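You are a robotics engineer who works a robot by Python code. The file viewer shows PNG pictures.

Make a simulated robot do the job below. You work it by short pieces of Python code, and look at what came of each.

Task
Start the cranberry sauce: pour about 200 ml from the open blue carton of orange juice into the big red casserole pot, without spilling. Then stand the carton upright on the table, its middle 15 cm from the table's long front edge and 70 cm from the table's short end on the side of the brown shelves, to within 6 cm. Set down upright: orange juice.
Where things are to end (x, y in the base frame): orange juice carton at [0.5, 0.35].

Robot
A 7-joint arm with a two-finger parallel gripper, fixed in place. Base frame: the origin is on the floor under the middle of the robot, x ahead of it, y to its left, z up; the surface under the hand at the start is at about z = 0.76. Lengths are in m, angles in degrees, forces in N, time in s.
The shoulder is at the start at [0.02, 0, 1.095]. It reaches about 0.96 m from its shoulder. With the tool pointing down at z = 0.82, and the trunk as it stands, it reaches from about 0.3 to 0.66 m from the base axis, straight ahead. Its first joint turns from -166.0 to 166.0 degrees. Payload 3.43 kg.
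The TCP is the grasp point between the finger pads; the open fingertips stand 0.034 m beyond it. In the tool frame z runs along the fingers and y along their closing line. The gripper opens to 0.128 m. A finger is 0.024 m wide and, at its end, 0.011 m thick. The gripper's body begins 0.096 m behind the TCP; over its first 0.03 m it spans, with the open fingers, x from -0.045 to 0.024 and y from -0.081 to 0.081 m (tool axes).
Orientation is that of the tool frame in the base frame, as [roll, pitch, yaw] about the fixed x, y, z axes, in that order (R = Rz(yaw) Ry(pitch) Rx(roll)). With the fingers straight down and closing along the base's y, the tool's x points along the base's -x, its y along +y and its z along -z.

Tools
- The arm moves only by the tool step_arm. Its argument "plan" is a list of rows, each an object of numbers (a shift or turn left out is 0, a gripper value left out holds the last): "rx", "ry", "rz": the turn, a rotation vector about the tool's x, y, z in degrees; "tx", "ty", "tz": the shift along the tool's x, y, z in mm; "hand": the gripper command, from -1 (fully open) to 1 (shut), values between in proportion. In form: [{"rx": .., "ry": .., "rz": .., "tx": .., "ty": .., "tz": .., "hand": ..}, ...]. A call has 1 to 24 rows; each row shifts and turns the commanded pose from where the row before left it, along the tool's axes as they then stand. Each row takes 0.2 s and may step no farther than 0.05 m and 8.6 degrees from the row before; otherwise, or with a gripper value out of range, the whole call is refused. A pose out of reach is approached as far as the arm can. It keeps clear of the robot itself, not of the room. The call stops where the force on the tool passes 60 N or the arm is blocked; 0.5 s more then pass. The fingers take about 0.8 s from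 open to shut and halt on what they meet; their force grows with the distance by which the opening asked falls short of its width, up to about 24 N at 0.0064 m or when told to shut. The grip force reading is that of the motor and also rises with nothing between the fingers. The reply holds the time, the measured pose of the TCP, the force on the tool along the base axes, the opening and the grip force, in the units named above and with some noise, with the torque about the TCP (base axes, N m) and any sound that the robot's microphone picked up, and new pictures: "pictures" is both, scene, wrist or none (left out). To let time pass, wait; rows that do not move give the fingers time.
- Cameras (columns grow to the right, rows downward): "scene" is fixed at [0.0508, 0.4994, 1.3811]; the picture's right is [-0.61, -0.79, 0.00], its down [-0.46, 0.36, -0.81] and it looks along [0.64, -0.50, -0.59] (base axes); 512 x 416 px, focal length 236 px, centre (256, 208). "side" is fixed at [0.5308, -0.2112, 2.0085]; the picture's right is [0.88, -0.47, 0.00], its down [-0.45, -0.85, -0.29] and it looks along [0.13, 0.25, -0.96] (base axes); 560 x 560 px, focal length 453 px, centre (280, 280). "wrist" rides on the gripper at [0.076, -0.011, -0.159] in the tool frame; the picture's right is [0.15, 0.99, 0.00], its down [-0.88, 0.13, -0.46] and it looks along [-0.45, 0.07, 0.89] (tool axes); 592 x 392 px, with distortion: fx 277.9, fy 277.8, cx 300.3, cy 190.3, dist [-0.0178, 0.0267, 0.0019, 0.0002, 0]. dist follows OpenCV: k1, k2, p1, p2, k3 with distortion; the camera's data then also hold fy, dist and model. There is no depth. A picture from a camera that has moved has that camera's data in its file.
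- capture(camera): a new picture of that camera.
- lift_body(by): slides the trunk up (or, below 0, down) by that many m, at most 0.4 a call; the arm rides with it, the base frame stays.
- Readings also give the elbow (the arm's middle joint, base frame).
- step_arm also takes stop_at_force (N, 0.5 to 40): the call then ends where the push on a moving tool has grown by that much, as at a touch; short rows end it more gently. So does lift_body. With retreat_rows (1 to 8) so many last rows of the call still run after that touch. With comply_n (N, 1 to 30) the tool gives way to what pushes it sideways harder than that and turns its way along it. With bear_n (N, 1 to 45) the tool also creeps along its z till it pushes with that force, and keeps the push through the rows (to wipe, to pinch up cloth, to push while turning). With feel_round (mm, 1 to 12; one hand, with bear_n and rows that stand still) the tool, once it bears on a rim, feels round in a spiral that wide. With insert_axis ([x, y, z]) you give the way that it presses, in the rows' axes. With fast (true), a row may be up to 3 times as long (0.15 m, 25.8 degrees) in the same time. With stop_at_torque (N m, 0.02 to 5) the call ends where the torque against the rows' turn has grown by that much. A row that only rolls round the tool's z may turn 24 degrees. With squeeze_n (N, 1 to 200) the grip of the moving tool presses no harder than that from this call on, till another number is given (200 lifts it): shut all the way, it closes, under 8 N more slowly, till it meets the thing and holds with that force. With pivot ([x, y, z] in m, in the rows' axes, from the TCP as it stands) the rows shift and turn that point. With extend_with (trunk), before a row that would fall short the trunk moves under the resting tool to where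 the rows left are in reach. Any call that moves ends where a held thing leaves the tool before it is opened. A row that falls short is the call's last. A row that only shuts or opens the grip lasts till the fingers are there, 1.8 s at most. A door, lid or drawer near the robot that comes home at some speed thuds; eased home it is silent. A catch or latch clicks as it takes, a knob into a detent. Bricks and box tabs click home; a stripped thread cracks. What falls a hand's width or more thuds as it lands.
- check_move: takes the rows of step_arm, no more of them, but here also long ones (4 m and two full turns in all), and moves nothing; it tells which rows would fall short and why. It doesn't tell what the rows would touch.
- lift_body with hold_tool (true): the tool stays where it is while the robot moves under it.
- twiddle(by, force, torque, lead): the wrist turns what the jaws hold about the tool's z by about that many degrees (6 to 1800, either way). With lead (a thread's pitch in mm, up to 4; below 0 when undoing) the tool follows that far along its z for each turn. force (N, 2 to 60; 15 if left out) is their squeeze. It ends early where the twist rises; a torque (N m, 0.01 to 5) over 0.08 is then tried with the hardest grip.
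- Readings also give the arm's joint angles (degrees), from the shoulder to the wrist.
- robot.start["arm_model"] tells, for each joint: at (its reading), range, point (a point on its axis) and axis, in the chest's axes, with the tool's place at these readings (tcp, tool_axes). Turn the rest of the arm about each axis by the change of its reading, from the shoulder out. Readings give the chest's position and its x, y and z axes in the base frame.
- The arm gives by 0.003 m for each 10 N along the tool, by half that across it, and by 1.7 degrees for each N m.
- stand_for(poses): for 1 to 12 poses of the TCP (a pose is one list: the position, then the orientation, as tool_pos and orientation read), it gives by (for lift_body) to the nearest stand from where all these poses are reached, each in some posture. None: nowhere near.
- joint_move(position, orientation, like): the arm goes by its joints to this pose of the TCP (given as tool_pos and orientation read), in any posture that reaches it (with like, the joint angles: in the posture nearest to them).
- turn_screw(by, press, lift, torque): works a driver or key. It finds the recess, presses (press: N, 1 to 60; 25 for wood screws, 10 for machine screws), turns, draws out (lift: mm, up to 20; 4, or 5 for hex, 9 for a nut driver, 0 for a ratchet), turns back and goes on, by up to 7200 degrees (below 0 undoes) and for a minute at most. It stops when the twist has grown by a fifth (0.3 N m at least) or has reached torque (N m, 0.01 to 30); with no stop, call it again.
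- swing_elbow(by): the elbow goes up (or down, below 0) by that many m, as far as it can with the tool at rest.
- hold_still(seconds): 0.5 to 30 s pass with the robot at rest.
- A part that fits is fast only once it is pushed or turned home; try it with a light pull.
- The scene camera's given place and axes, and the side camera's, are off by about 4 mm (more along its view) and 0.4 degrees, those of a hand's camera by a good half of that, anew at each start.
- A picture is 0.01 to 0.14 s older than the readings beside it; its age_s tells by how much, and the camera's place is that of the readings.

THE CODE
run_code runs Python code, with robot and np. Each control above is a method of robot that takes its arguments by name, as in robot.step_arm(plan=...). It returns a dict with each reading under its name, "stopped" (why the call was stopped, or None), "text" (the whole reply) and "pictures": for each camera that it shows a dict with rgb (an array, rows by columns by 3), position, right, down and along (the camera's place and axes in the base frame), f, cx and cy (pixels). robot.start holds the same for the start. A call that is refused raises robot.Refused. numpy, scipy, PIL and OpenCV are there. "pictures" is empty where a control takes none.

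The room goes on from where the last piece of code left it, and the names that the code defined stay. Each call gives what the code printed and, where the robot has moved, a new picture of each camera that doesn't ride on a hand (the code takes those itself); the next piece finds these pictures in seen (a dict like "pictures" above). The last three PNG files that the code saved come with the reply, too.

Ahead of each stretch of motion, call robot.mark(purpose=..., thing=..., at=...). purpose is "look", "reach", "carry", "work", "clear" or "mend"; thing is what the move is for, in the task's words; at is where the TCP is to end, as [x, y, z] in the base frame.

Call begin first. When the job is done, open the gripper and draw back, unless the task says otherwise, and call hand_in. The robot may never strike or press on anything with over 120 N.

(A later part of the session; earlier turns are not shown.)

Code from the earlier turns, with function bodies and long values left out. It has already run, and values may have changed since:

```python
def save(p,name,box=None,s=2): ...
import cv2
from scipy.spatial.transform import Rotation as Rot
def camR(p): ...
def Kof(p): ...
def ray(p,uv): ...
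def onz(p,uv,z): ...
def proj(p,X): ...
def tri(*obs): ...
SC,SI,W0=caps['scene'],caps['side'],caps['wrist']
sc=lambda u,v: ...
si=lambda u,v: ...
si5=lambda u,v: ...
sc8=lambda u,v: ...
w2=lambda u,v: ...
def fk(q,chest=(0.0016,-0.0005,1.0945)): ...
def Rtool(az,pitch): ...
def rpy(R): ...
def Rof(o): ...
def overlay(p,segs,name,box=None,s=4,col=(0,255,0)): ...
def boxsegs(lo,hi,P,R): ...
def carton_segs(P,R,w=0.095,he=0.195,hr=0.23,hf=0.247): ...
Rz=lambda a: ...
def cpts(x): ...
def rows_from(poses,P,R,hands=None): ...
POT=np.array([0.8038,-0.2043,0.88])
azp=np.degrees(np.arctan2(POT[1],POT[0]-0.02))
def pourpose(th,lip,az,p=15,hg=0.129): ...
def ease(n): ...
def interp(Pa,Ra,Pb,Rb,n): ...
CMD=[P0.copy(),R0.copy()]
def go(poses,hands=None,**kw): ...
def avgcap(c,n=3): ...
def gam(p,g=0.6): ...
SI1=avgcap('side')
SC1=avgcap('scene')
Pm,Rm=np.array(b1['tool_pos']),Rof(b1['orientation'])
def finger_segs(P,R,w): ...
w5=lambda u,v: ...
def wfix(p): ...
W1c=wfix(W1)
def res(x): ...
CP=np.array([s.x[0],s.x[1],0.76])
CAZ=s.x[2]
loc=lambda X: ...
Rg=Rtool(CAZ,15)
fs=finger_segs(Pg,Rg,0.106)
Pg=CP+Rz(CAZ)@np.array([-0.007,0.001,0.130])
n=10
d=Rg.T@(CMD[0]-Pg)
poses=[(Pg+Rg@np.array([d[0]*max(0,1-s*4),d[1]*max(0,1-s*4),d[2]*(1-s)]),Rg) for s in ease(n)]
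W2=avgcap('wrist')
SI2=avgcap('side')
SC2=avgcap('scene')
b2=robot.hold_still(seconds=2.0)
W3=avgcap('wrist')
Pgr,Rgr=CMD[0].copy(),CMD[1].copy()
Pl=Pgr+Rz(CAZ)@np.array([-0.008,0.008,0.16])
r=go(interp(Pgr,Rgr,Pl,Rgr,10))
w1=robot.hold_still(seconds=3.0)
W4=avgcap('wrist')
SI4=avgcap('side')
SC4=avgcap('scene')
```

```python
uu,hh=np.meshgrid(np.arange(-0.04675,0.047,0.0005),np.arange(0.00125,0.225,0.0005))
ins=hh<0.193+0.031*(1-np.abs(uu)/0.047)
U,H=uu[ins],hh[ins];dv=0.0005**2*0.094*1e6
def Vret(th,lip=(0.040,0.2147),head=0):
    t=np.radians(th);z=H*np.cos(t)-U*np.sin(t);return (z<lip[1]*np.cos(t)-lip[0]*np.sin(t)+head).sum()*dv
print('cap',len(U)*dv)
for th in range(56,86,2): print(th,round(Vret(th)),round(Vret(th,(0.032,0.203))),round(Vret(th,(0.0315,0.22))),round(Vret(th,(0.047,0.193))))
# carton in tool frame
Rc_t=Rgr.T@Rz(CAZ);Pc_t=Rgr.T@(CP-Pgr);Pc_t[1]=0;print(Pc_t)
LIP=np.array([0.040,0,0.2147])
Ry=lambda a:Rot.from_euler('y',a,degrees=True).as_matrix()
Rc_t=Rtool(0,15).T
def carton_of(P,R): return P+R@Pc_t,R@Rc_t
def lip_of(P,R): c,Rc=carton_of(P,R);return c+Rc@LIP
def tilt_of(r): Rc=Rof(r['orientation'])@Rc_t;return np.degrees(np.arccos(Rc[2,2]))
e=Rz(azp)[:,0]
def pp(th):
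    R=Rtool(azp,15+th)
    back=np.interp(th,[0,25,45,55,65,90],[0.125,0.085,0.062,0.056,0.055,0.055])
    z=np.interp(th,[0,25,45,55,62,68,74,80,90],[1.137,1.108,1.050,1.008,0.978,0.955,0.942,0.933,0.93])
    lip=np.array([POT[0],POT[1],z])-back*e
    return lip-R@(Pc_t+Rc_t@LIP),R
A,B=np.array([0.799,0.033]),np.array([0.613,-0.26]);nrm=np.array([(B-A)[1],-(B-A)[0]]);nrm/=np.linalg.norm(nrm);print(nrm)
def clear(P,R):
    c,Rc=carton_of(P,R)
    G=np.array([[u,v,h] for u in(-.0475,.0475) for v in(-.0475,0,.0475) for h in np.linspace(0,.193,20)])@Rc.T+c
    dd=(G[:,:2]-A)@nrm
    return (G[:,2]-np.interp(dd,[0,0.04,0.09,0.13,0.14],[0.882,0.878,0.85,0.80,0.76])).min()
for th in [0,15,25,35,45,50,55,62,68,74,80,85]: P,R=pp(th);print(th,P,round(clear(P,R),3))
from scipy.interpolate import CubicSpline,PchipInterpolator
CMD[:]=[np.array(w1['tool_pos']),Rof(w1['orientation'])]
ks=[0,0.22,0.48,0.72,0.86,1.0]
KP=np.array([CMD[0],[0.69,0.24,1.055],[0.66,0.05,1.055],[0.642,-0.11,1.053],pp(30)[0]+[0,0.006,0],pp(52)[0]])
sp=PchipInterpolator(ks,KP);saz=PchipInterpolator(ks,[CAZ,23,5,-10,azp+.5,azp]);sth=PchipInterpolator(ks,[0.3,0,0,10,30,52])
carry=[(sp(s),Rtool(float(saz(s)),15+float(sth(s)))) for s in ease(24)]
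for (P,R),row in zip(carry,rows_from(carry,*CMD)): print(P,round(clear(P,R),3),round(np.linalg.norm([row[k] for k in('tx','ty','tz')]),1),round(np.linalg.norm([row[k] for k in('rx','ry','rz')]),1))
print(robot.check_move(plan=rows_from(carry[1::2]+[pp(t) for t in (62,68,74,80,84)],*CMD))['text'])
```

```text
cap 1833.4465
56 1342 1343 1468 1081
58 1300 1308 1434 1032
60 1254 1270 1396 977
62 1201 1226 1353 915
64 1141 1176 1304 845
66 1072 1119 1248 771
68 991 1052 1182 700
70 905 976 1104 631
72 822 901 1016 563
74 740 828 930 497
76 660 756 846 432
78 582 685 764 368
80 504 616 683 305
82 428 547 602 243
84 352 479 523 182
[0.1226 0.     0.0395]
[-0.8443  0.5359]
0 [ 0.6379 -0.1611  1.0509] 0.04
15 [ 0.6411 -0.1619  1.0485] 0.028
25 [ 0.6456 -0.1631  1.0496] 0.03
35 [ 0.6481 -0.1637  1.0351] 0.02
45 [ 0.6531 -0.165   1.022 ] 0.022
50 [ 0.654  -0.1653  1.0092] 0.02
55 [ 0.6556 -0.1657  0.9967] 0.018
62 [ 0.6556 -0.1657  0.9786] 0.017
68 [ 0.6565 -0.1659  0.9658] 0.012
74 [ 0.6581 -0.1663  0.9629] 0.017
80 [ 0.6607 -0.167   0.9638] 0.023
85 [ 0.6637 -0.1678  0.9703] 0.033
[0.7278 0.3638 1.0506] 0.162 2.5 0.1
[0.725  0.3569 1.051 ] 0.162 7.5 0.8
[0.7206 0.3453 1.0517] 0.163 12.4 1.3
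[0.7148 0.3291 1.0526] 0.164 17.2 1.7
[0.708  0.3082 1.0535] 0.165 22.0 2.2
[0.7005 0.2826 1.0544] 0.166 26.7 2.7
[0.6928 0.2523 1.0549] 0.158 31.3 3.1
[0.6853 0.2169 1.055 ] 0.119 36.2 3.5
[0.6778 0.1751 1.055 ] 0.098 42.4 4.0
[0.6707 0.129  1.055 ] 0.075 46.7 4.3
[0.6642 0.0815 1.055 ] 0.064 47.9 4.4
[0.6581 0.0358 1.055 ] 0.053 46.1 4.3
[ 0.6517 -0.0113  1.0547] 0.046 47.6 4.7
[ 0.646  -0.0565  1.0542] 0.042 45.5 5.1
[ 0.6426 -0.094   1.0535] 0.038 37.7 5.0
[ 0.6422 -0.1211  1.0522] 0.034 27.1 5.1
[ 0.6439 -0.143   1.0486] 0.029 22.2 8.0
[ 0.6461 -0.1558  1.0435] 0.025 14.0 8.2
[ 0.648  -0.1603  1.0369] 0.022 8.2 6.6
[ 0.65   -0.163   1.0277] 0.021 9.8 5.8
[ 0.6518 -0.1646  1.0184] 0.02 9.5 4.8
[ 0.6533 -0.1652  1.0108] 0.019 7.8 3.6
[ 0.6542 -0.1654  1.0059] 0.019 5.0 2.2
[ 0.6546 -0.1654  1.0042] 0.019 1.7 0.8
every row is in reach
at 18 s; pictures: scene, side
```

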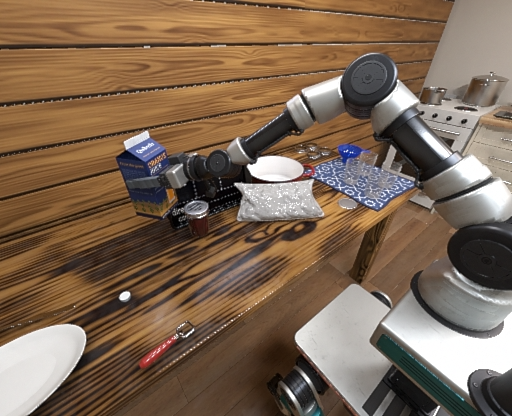

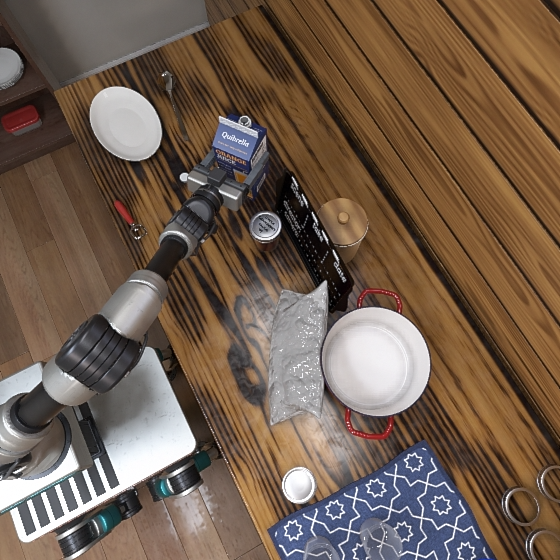

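```python
KP=np.array([CMD[0],[0.69,0.24,1.055],[0.66,0.05,1.055],[0.642,-0.11,1.053],pp(27)[0]+[0,0.006,0],pp(48)[0]])
sp=PchipInterpolator(ks,KP);sth=PchipInterpolator(ks,[0.3,0,0,10,27,48])
carry=[(sp(s),Rtool(float(saz(s)),15+float(sth(s)))) for s in ease(24)]
robot.mark(purpose='carry',thing='orange juice carton',at=[float(v) for v in pp(48)[0]])
r=go(carry);print(r['text'],pp(48)[0],rpy(pp(48)[1]))
W5=robot.capture(camera='wrist')['pictures']['wrist']
w2r=robot.hold_still(seconds=3.0);print(w2r['text'],tilt_of(w2r))
W6=avgcap('wrist');SI6=avgcap('side');SC6=avgcap('scene')
save(np.vstack([gam(W)['rgb'][:270] for W in (W4,W5,W6)]),'w.png',s=1.5)
Pm,Rm=np.array(w2r['tool_pos']),Rof(w2r['orientation'])
cs=lambda P,R:carton_segs(*carton_of(P,R),he=0.193,hr=0.224,hf=0.241)
overlay(gam(SI6,0.8),cs(Pm,Rm),'b.png',(260,280,440,440),6)
overlay(gam(SC6,0.8),cs(Pm,Rm),'a.png',(225,95,355,225),8)
```

```text
clock: 23.7
tool_pos: [0.6565, -0.1644, 1.0123]
orientation: [179.7, 27.9, 165.4]
force: [0.1, 0.6, -10.3]
wrist_torque: [-0.1, -0.36, 0.07]
grip_width: 0.0945
grasp_force: 23.9
joint angles: [-2.3, 33.6, -24.0, 89.0, 24.9, 33.6, -18.1]
elbow: [0.2467, -0.0055, 1.3754]
joints allow a turn about the tool's z of: [210.0, -210.0]
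trunk travel left (down, up): [-0.159, 0.166]
chest position: [0.0014, -0.0005, 1.095]
chest axes: [[1.0, 0.0, -0.0007], [0.0, 1.0, 0.0002], [0.0007, -0.0002, 1.0]] [ 0.6536 -0.1651  1.0143] [-180.       27.      165.3907]
clock: 26.8
tool_pos: [0.6565, -0.1644, 1.0122]
orientation: [179.7, 27.9, 165.4]
force: [-0.1, -0.7, -11.0]
mean force: [-0.14, -0.03, -10.94]
wrist_torque: [-0.09, -0.35, 0.03]
grip_width: 0.0945
grasp_force: 24.0
joint angles: [-2.3, 33.6, -24.0, 89.0, 24.9, 33.6, -18.1]
elbow: [0.2467, -0.0055, 1.3754]
trunk travel left (down, up): [-0.159, 0.166]
chest position: [0.0014, -0.0004, 1.095]
chest axes: [[1.0, 0.0, -0.0008], [0.0, 1.0, 0.0002], [0.0008, -0.0002, 1.0]] 47.10024523830234
at 27 s; pictures: scene, side, w.png, b.png, a.png
```

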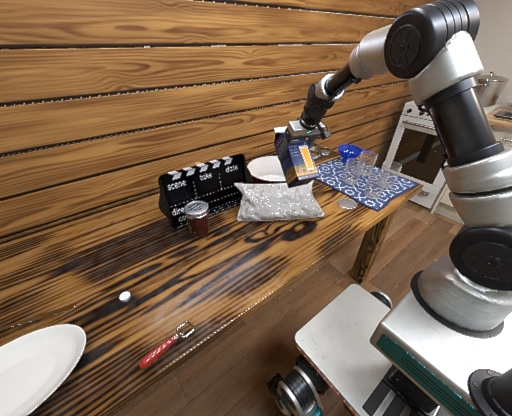

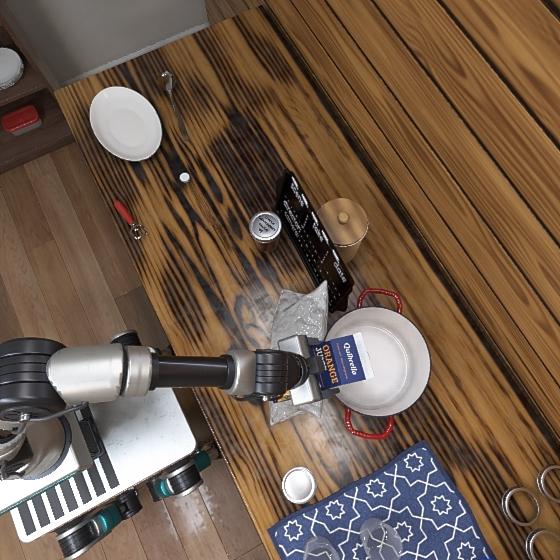

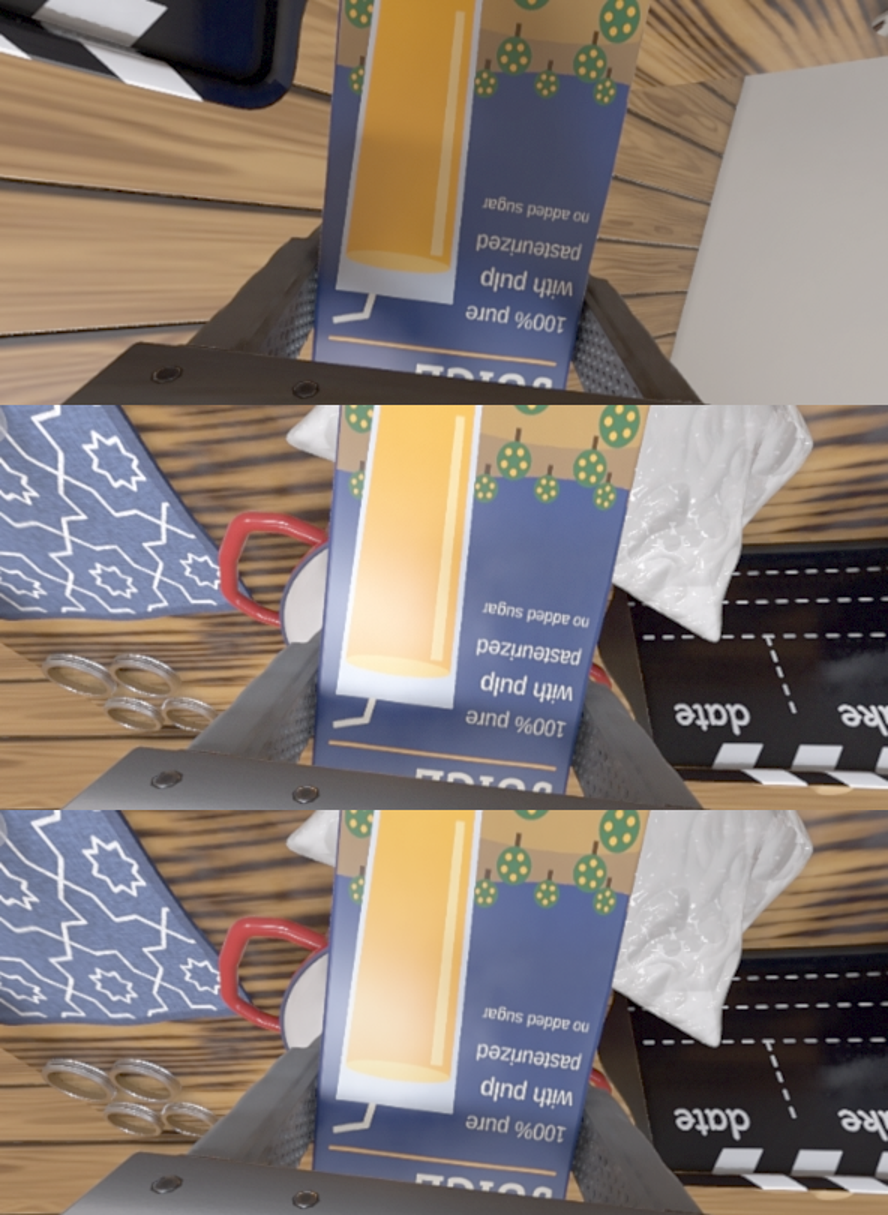

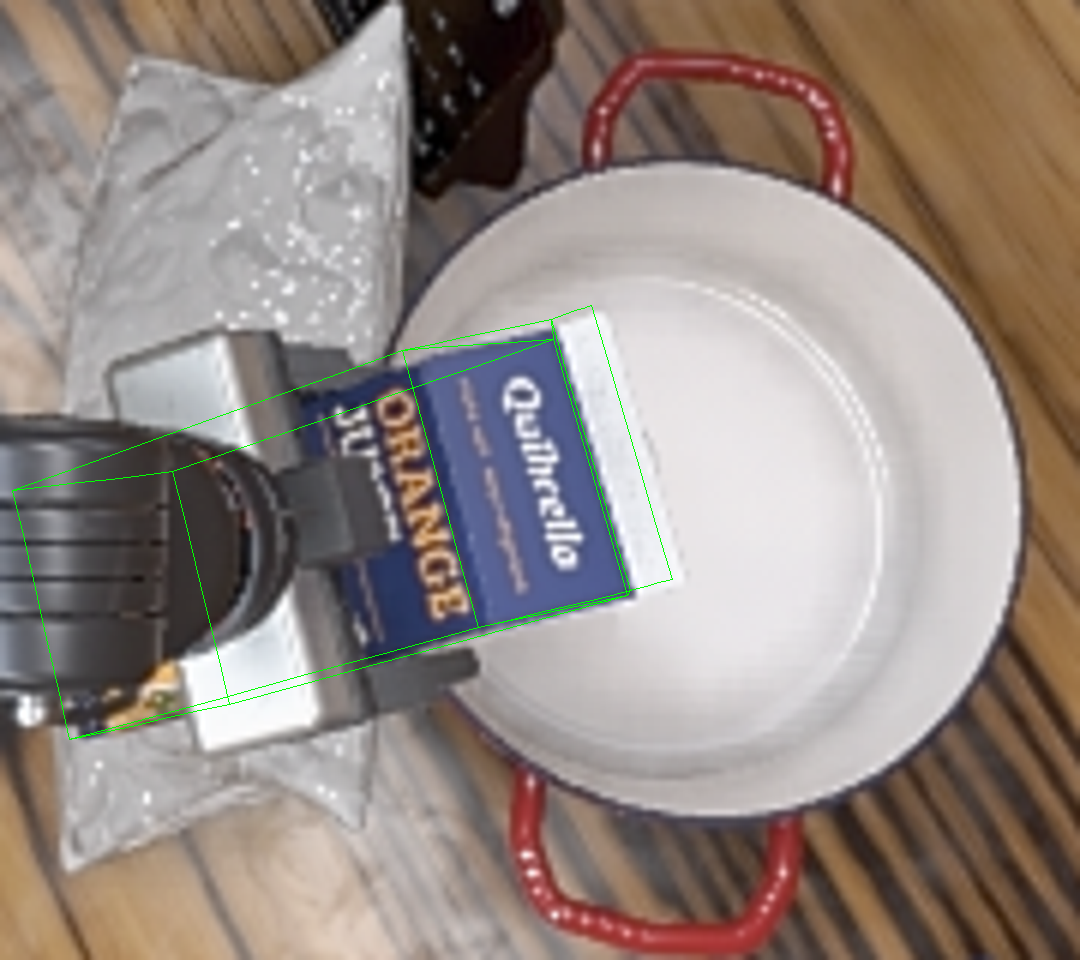

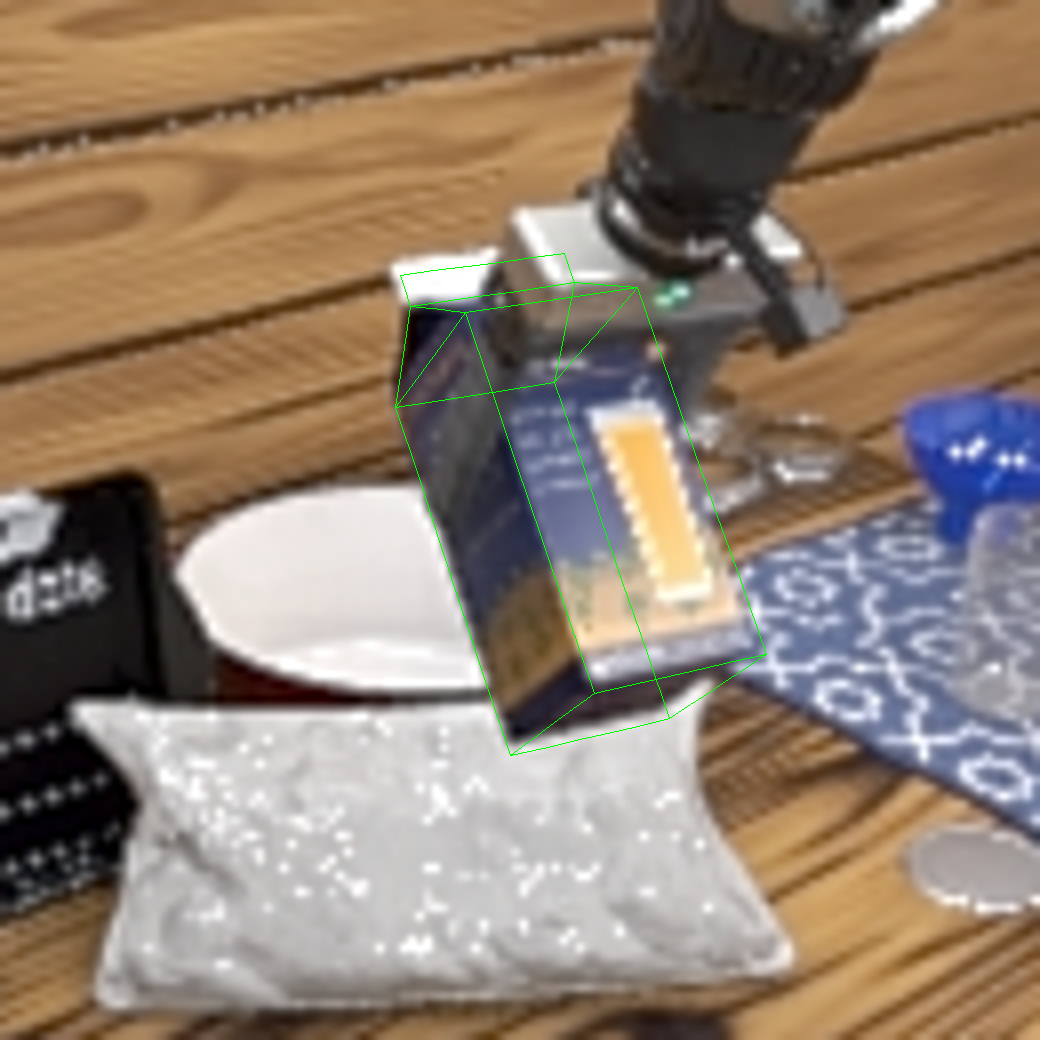

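```python
ang=np.linspace(0,2*np.pi,40)
mask=np.zeros((560,560),np.uint8)
cv2.fillPoly(mask,[proj(SI,POT+0.122*np.c_[np.cos(ang),np.sin(ang),0*ang]).astype(np.int32)],1)
def orange(p,r):
    m=mask.copy()
    P,R=np.array(r['tool_pos']),Rof(r['orientation'])
    hull=cv2.convexHull(proj(SI,np.array(cs(P,R)).reshape(-1,3)).astype(np.int32))
    cv2.fillPoly(m,[hull],0)
    a=p['rgb'].astype(int)
    return int(((a[...,0]-a[...,2]>45)&(a[...,0]>130)&(m>0)).sum())
print('orange now',orange(SI6,w2r))
w3r=robot.hold_still(seconds=6.0);print(w3r['mean force'])
F0=(w3r['mean force'][2]*6+w2r['mean force'][2]*3+w1['mean force'][2]*3)/12;print('F0',F0)
NML=9.81*1.045e-3
LOG=[];PICS=[]
TH=[48.0]
def tilt_to(th,n,still=0,eased=False):
    ss=ease(n) if eased else np.arange(1,n+1)/n
    poses=[pp(TH[0]+(th-TH[0])*s) for s in ss]
    rows=rows_from(poses,*CMD)+[{'tx':0}]*still
    r=robot.step_arm(plan=rows,pictures='side')
    if r['stopped']: print('STOPPED',r['stopped'])
    CMD[:]=list(poses[-1]);TH[0]=th
    return r
def log(r,p=None):
    p=p or r['pictures']['side']
    f=r.get('mean force',r['force'])
    e=dict(t=r['clock'],th=TH[0],tilt=round(tilt_of(r),1),ml=round((f[2]-F0)/NML),o=orange(p,r),f=f,tq=r['wrist_torque'][1])
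    LOG.append(e);PICS.append(p);print(e,[l for l in r['text'].split('\n') if 'sound' in l or 'hear' in l]);return e
robot.mark(purpose='work',thing='pour orange juice into the red casserole pot',at=[float(v) for v in pp(73)[0]])
r=tilt_to(63,12,still=5,eased=True);e_=log(r)
while TH[0]<72 and e_['o']<15 and e_['ml']<50 and not r['stopped']:
    r=tilt_to(TH[0]+1.5,3,still=5);e_=log(r)
save(PICS[-1],'b.png',(260,280,440,440),5)
```

```text
orange now 0
[0.03, 0.06, -10.96]
F0 -10.967500000000001
Traceback (most recent call last):
  File "code14", line 32, in <module>
    r=tilt_to(63,12,still=5,eased=True);e_=log(r)
  File "code14", line 22, in tilt_to
    r=robot.step_arm(plan=rows,pictures='side')
Refused: pictures must be both, scene, wrist or none
at 33 s; pictures: scene, side
```

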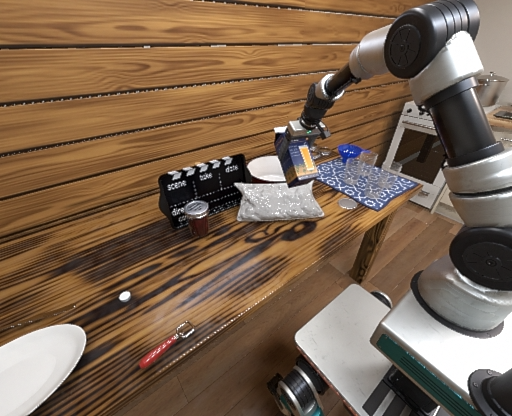

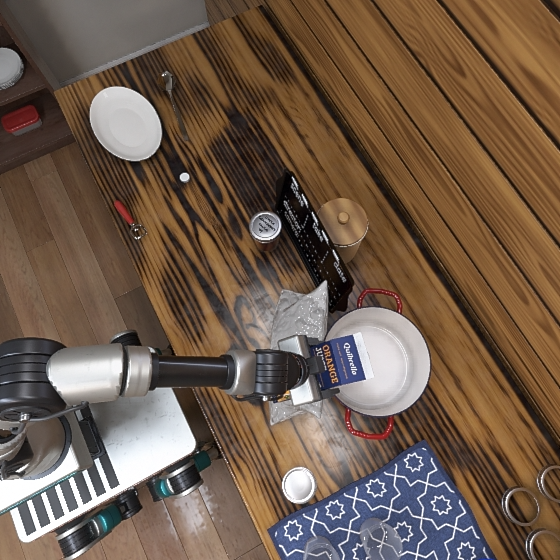

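```python
def tilt_to(th,n,still=0,eased=False):
    ss=ease(n) if eased else np.arange(1,n+1)/n
    poses=[pp(TH[0]+(th-TH[0])*s) for s in ss]
    rows=rows_from(poses,*CMD)+[{'tx':0}]*still
    r=robot.step_arm(plan=rows)
    if r['stopped']: print('STOPPED',r['stopped'])
    CMD[:]=list(poses[-1]);TH[0]=th
    return r
def log(r):
    p=robot.capture(camera='side')['pictures']['side']
    f=r.get('mean force',r['force'])
    e=dict(t=r['clock'],th=TH[0],tilt=round(float(tilt_of(r)),1),ml=round((f[2]-F0)/NML),o=orange(p,r),f=f,mean='mean force' in r,tq=r['wrist_torque'][1])
    LOG.append(e);PICS.append(p);print(e,[l for l in r['text'].split('\n') if 'sound' in l or 'hear' in l]);return e
r=tilt_to(63,12,still=5,eased=True);e_=log(r)
while TH[0]<72 and e_['o']<15 and e_['ml']<60 and not r['stopped']:
    r=tilt_to(TH[0]+1.5,3,still=5);e_=log(r)
print(r['text'])
save(PICS[-1],'b.png',(260,280,440,440),5)
```

```text
{'t': 37.1, 'th': 63, 'tilt': 62.8, 'ml': 15, 'o': 0, 'f': [-0.11, 0.2, -10.81], 'mean': True, 'tq': -0.39} []
{'t': 38.9, 'th': 64.5, 'tilt': 64.5, 'ml': 26, 'o': 0, 'f': [-0.09, 0.21, -10.7], 'mean': True, 'tq': -0.44} []
{'t': 40.6, 'th': 66.0, 'tilt': 65.4, 'ml': 16, 'o': 0, 'f': [-0.02, -0.02, -10.8], 'mean': True, 'tq': -0.38} []
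{'t': 42.3, 'th': 67.5, 'tilt': 67.1, 'ml': 37, 'o': 0, 'f': [-0.11, 0.04, -10.59], 'mean': True, 'tq': -0.35} []
{'t': 44.0, 'th': 69.0, 'tilt': 68.7, 'ml': 3, 'o': 0, 'f': [-0.04, -0.14, -10.94], 'mean': True, 'tq': -0.42} []
{'t': 45.7, 'th': 70.5, 'tilt': 70.2, 'ml': 11, 'o': 0, 'f': [-0.07, -0.1, -10.85], 'mean': True, 'tq': -0.38} []
{'t': 47.5, 'th': 72.0, 'tilt': 71.9, 'ml': 30, 'o': 36, 'f': [-0.08, 0.04, -10.66], 'mean': True, 'tq': -0.36} []
clock: 47.5
tool_pos: [0.661, -0.1651, 0.9612]
orientation: [179.8, 3.1, 165.9]
force: [-0.1, -0.2, -11.3]
mean force: [-0.08, 0.04, -10.66]
wrist_torque: [-0.09, -0.36, -0.01]
grip_width: 0.0945
grasp_force: 24.0
joint angles: [3.2, 53.4, -24.1, 57.2, 21.0, 69.8, -10.4]
elbow: [0.3265, -0.0308, 1.2831]
joints allow a turn about the tool's z of: [200.0, -180.0]
trunk travel left (down, up): [-0.159, 0.166]
chest position: [0.0014, -0.0004, 1.095]
chest axes: [[1.0, 0.0, -0.0007], [0.0, 1.0, 0.0002], [0.0007, -0.0002, 1.0]]
at 48 s; pictures: scene, side, b.png
```

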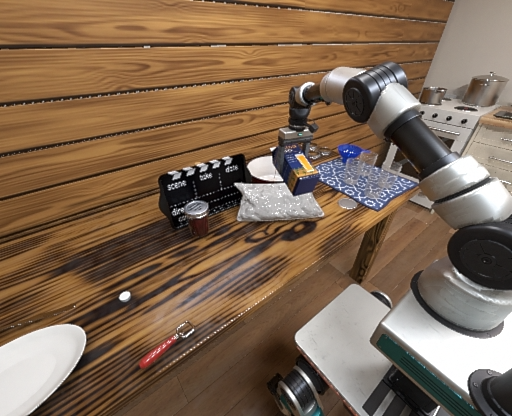

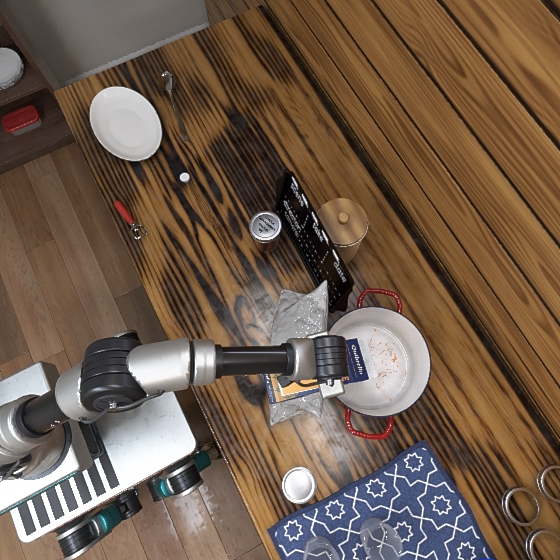

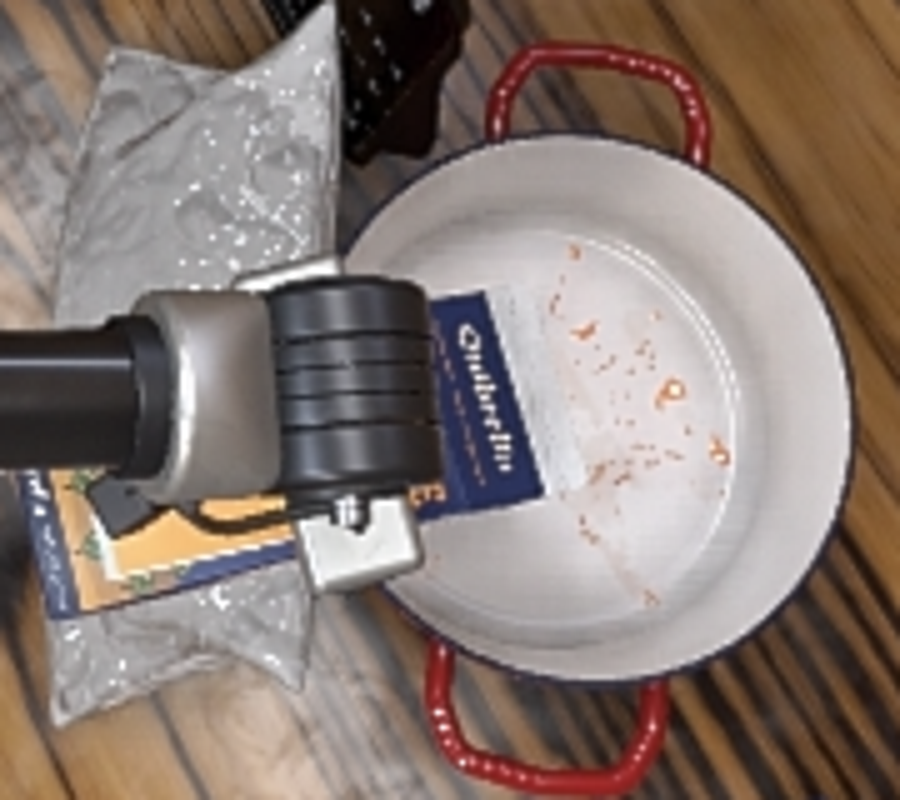

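```python
W7=robot.capture(camera='wrist')['pictures']['wrist']
save(gam(W7,0.8),'w.png',(0,0,592,280),2.5)
save(gam(seen['scene'],0.8),'a.png',(230,120,340,225),9)
save(gam(seen['side'],0.9),'b.png',(250,290,440,440),6)
```

```text
at 50 s; pictures: w.png, a.png, b.png
```

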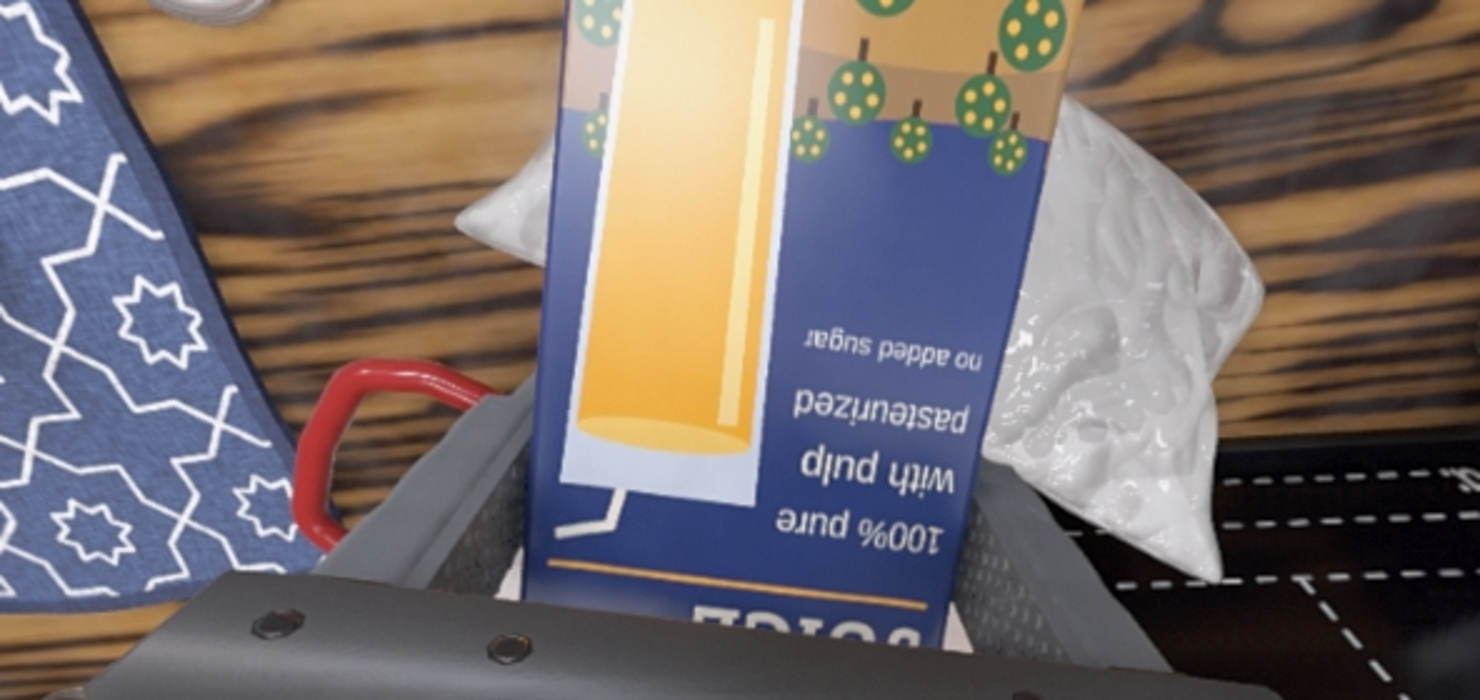

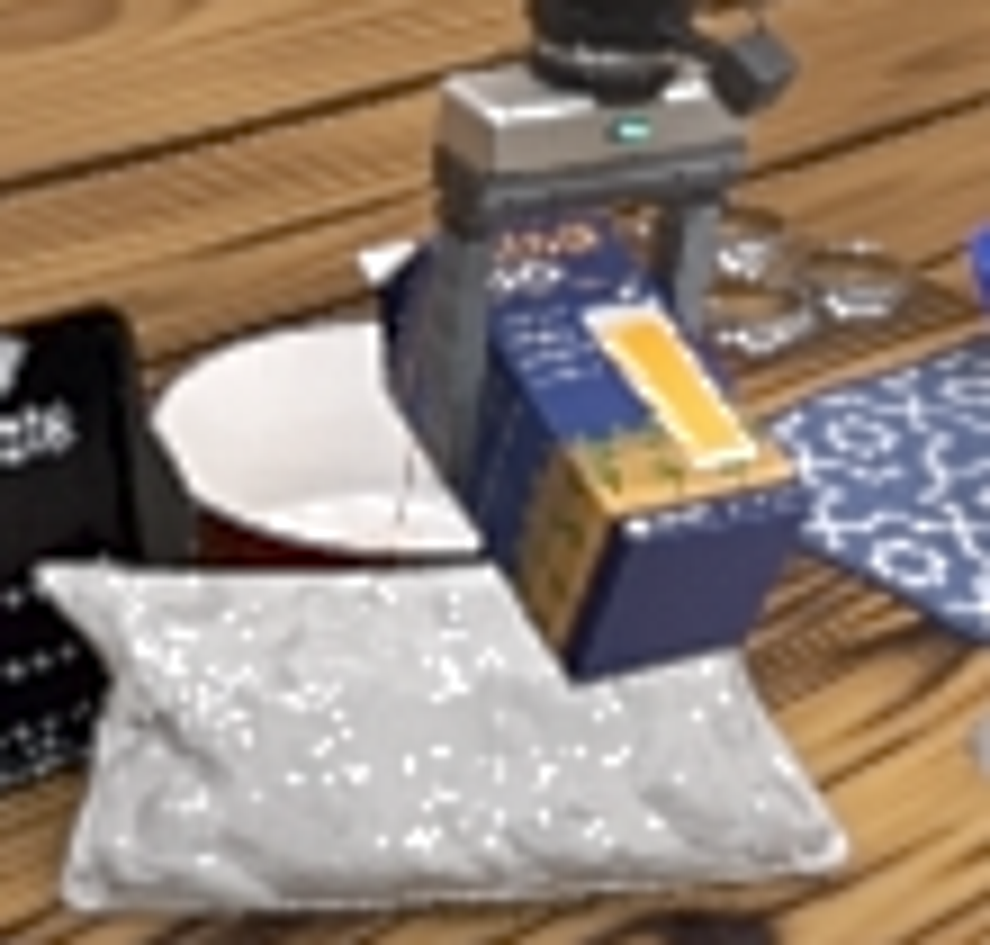

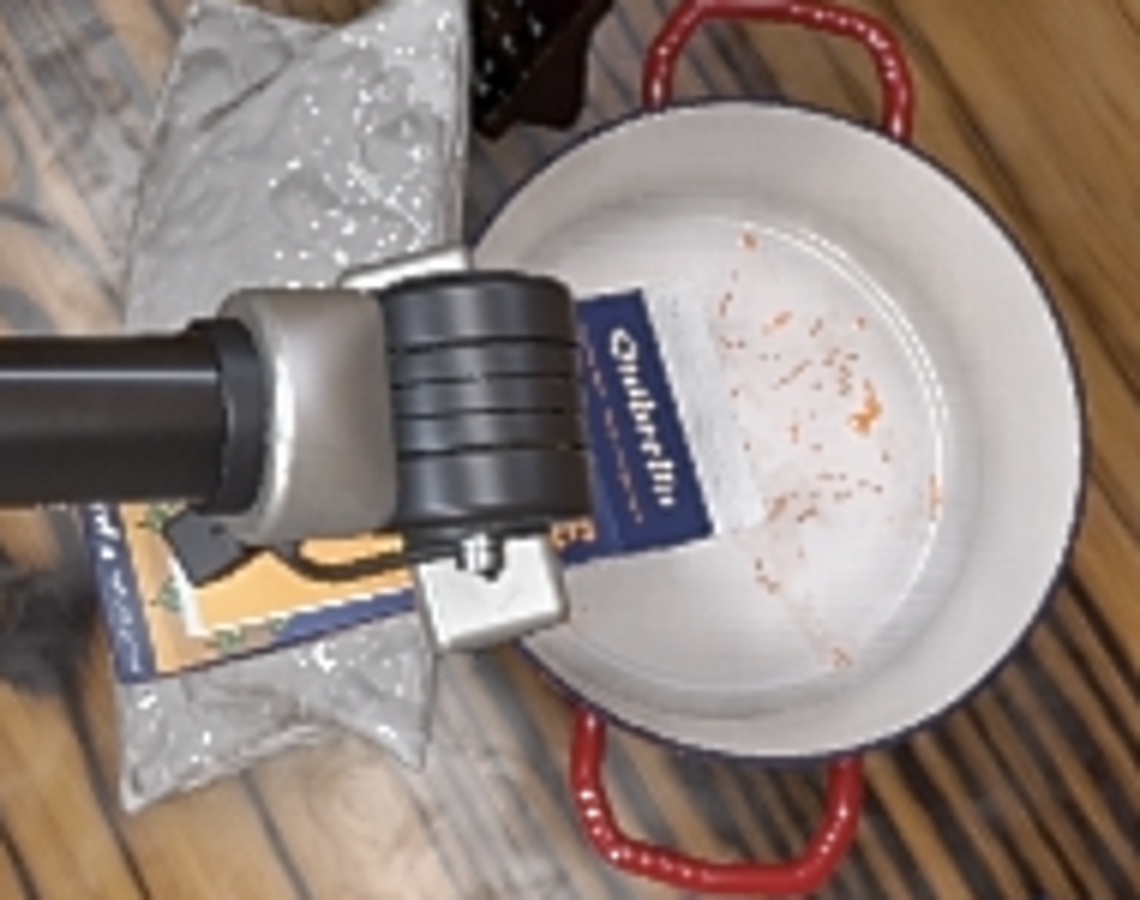

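```python
F0=-10.88
n0=len(LOG)
def est(k=5):
    L=LOG[n0:][-k:];t=np.array([x['t']-0.5 for x in L]);m=np.array([x['ml'] for x in L],float)
    if len(L)<3: return m[-1],10
    a,b=np.polyfit(t-t[-1],m,1);a=max(a,0)
    return m.mean()+a*(t[-1]-t.mean()),a
r=tilt_to(75,6,still=5);log(r)
k=0
while k<30 and not r['stopped']:
    k+=1
    m,rate=est()
    if k>=2 and m+rate*1.0>=195: break
    if k%2==0 and k>=2 and ((m<150 and rate<14) or (k>=4 and m<180 and rate<4)) and TH[0]<79.5:
        r=tilt_to(TH[0]+(1.0 if m<110 else 0.6),2,still=5)
    else: r=robot.hold_still(seconds=1.0)
    log(r)
print('est',est())
r=tilt_to(63,6,eased=True)
w4r=robot.hold_still(seconds=6.0);log(w4r)
save(PICS[-1],'b.png',(260,280,440,440),5)
save(np.hstack([p['rgb'][300:425,320:440] for p in PICS[n0:][-10:]]),'a.png',s=1.5)
```

```text
{'t': 55.5, 'th': 75, 'tilt': 74.8, 'ml': 69, 'o': 3142, 'f': [0.11, -0.13, -10.17], 'mean': True, 'tq': -0.35} []
{'t': 56.7, 'th': 75, 'tilt': 74.8, 'ml': 97, 'o': 3356, 'f': [0.06, -0.07, -9.89], 'mean': True, 'tq': -0.34} []
{'t': 58.2, 'th': 76.0, 'tilt': 75.6, 'ml': 103, 'o': 3591, 'f': [-0.07, -0.34, -9.82], 'mean': True, 'tq': -0.29} []
{'t': 59.3, 'th': 76.0, 'tilt': 75.6, 'ml': 122, 'o': 3671, 'f': [0.19, -0.2, -9.63], 'mean': True, 'tq': -0.32} []
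{'t': 60.8, 'th': 76.6, 'tilt': 76.3, 'ml': 181, 'o': 3622, 'f': [-0.23, -0.04, -9.02], 'mean': True, 'tq': -0.31} []
{'t': 61.9, 'th': 76.6, 'tilt': 76.3, 'ml': 208, 'o': 3826, 'f': [-0.09, 0.12, -8.75], 'mean': True, 'tq': -0.3} []
est (np.float64(200.1772480528677), np.float64(23.00684446542367))
{'t': 69.5, 'th': 63, 'tilt': 63.3, 'ml': 205, 'o': 4570, 'f': [0.02, -0.03, -8.78], 'mean': True, 'tq': -0.41} []
at 70 s; pictures: scene, side, b.png, a.png
```

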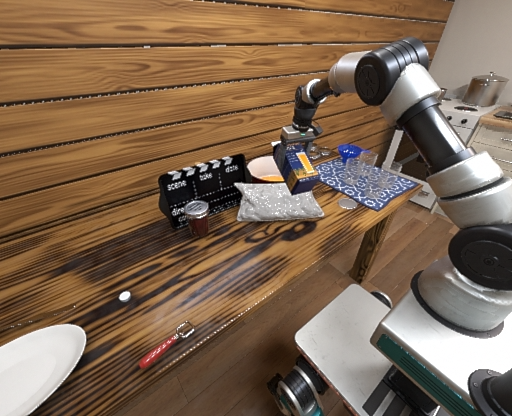

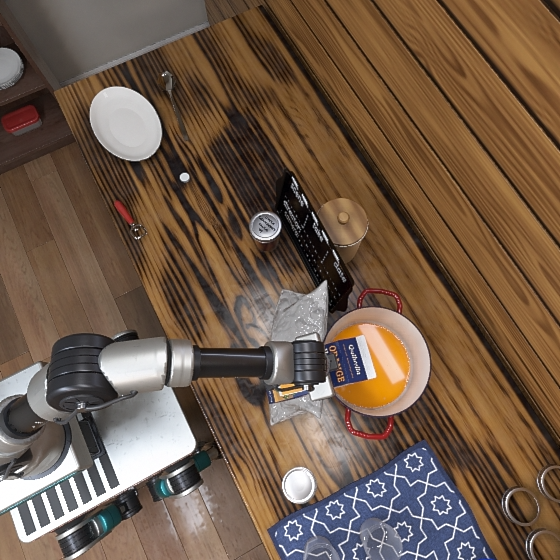

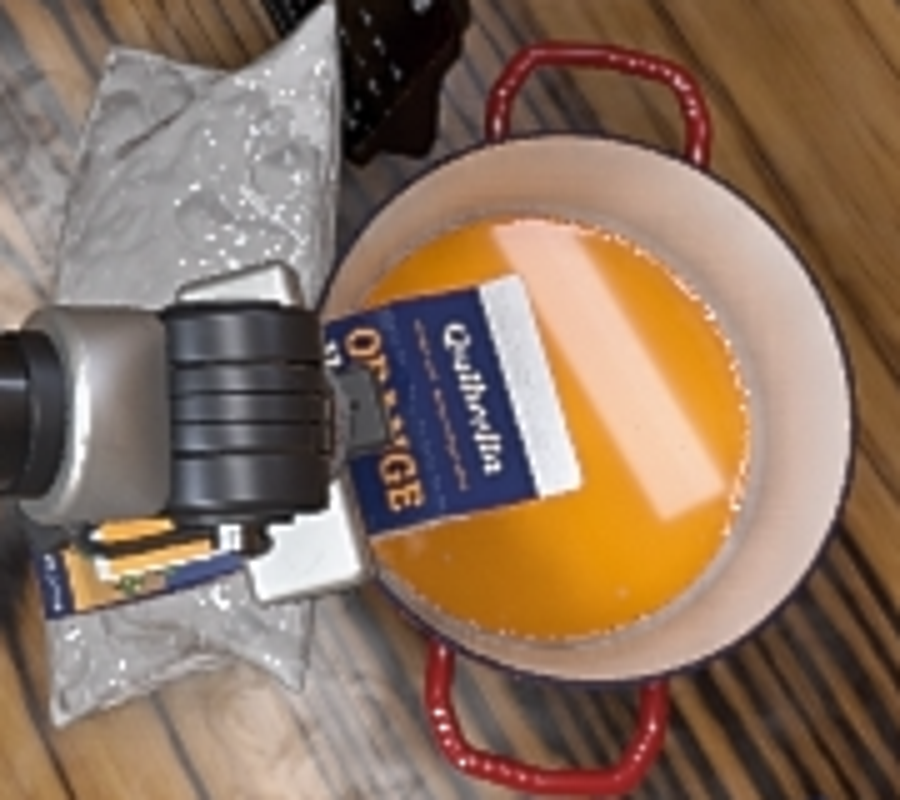

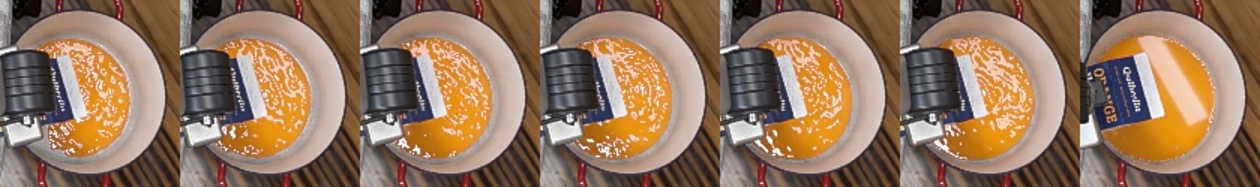

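```python
robot.mark(purpose='work',thing='right the orange juice carton after pouring',at=[float(v) for v in pp(0)[0]])
r=tilt_to(0,14,eased=True);print(r['text'])
w5r=robot.hold_still(seconds=4.0);print(w5r['mean force'],(w5r['mean force'][2]+10.97)/NML)
W8=avgcap('wrist',2)
save(np.vstack([gam(W)['rgb'][:270] for W in (W3,W8)]),'w.png',s=2)
AZF=35
Rf=Rtool(AZF,15);Pf=np.array([0.502,0.348,0.76])-Rf@Pc_t;print(Pf)
CMD[:]=[np.array(w5r['tool_pos']),Rof(w5r['orientation'])]
ks2=[0,0.35,0.7,0.9,1]
sp=PchipInterpolator(ks2,np.array([CMD[0],[0.585,0.03,1.04],[0.525,0.235,0.99],Pf+[0.004,-0.018,0.052],Pf+[0,0,0.012]]))
saz=PchipInterpolator(ks2,[azp,4,25,33.5,AZF])
back=[(sp(s),Rtool(float(saz(s)),15)) for s in ease(22)]
for (P,R),row in zip(back,rows_from(back,*CMD)): print(P,round(clear(P,R),3),round(np.linalg.norm([row[k] for k in('tx','ty','tz')]),1))
Pret=Pf-0.11*Rz(AZF)[:,0]+[0,0,0.09]
print(robot.check_move(plan=rows_from(back[1::2]+[(Pf,Rf),(Pret,Rtool(AZF,30))],*CMD))['text'])
save(avgcap('side',2),'b.png',(240,270,450,460),5)
```

```text
clock: 72.8
tool_pos: [0.6395, -0.16, 1.0473]
orientation: [179.0, 74.9, 164.7]
force: [-0.6, -0.7, -9.5]
wrist_torque: [0.03, 0.04, 0.0]
grip_width: 0.0945
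grasp_force: 23.8
joint angles: [43.6, 31.1, 34.0, 123.9, 6.9, -46.3, -20.5]
elbow: [0.1884, -0.1327, 1.3866]
joints allow a turn about the tool's z of: [300.0, -300.0]
trunk travel left (down, up): [-0.159, 0.166]
chest position: [0.0013, -0.0005, 1.095]
chest axes: [[1.0, 0.0, -0.0007], [0.0, 1.0, 0.0002], [0.0007, -0.0002, 1.0]]
[-0.11, 0.1, -8.93] 198.99623955635553
[0.4967 0.3443 0.8886]
[ 0.6387 -0.1571  1.0472] 0.037 3.0
[ 0.6363 -0.1486  1.0472] 0.037 8.8
[ 0.6324 -0.1349  1.047 ] 0.036 14.3
[ 0.627  -0.1161  1.0467] 0.036 19.5
[ 0.6204 -0.0929  1.0461] 0.037 24.2
[ 0.6125 -0.0654  1.0451] 0.038 28.6
[ 0.6036 -0.0343  1.0437] 0.047 32.4
[ 0.5937 -0.      1.0418] 0.06 35.7
[0.583  0.0369 1.0395] 0.089 38.5
[0.5712 0.0772 1.0342] 0.146 42.3
[0.5585 0.1196 1.0254] 0.137 45.2
[0.546  0.162  1.0141] 0.125 45.5
[0.5344 0.2017 1.0016] 0.113 43.2
[0.5245 0.2368 0.9893] 0.101 38.5
[0.5156 0.2694 0.9766] 0.088 36.1
[0.5079 0.2979 0.9628] 0.074 32.6
[0.5026 0.3184 0.9488] 0.06 25.4
[0.4998 0.3303 0.935 ] 0.046 18.4
[0.4981 0.3377 0.9215] 0.033 15.5
[0.4972 0.3419 0.9103] 0.022 12.0
[0.4968 0.3438 0.9031] 0.014 7.5
[0.4967 0.3443 0.9006] 0.012 2.6
would fall short: row 13 (row 13: joint 4 at its end (1 is at the shoulder); short by 0.022 m and 2.0 degrees; the last pose is in reach with the trunk moved by -0.1 m; with extend_with the robot looks for a place from which the rows are in reach)
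at 77 s; pictures: scene, side, w.png, b.png
```

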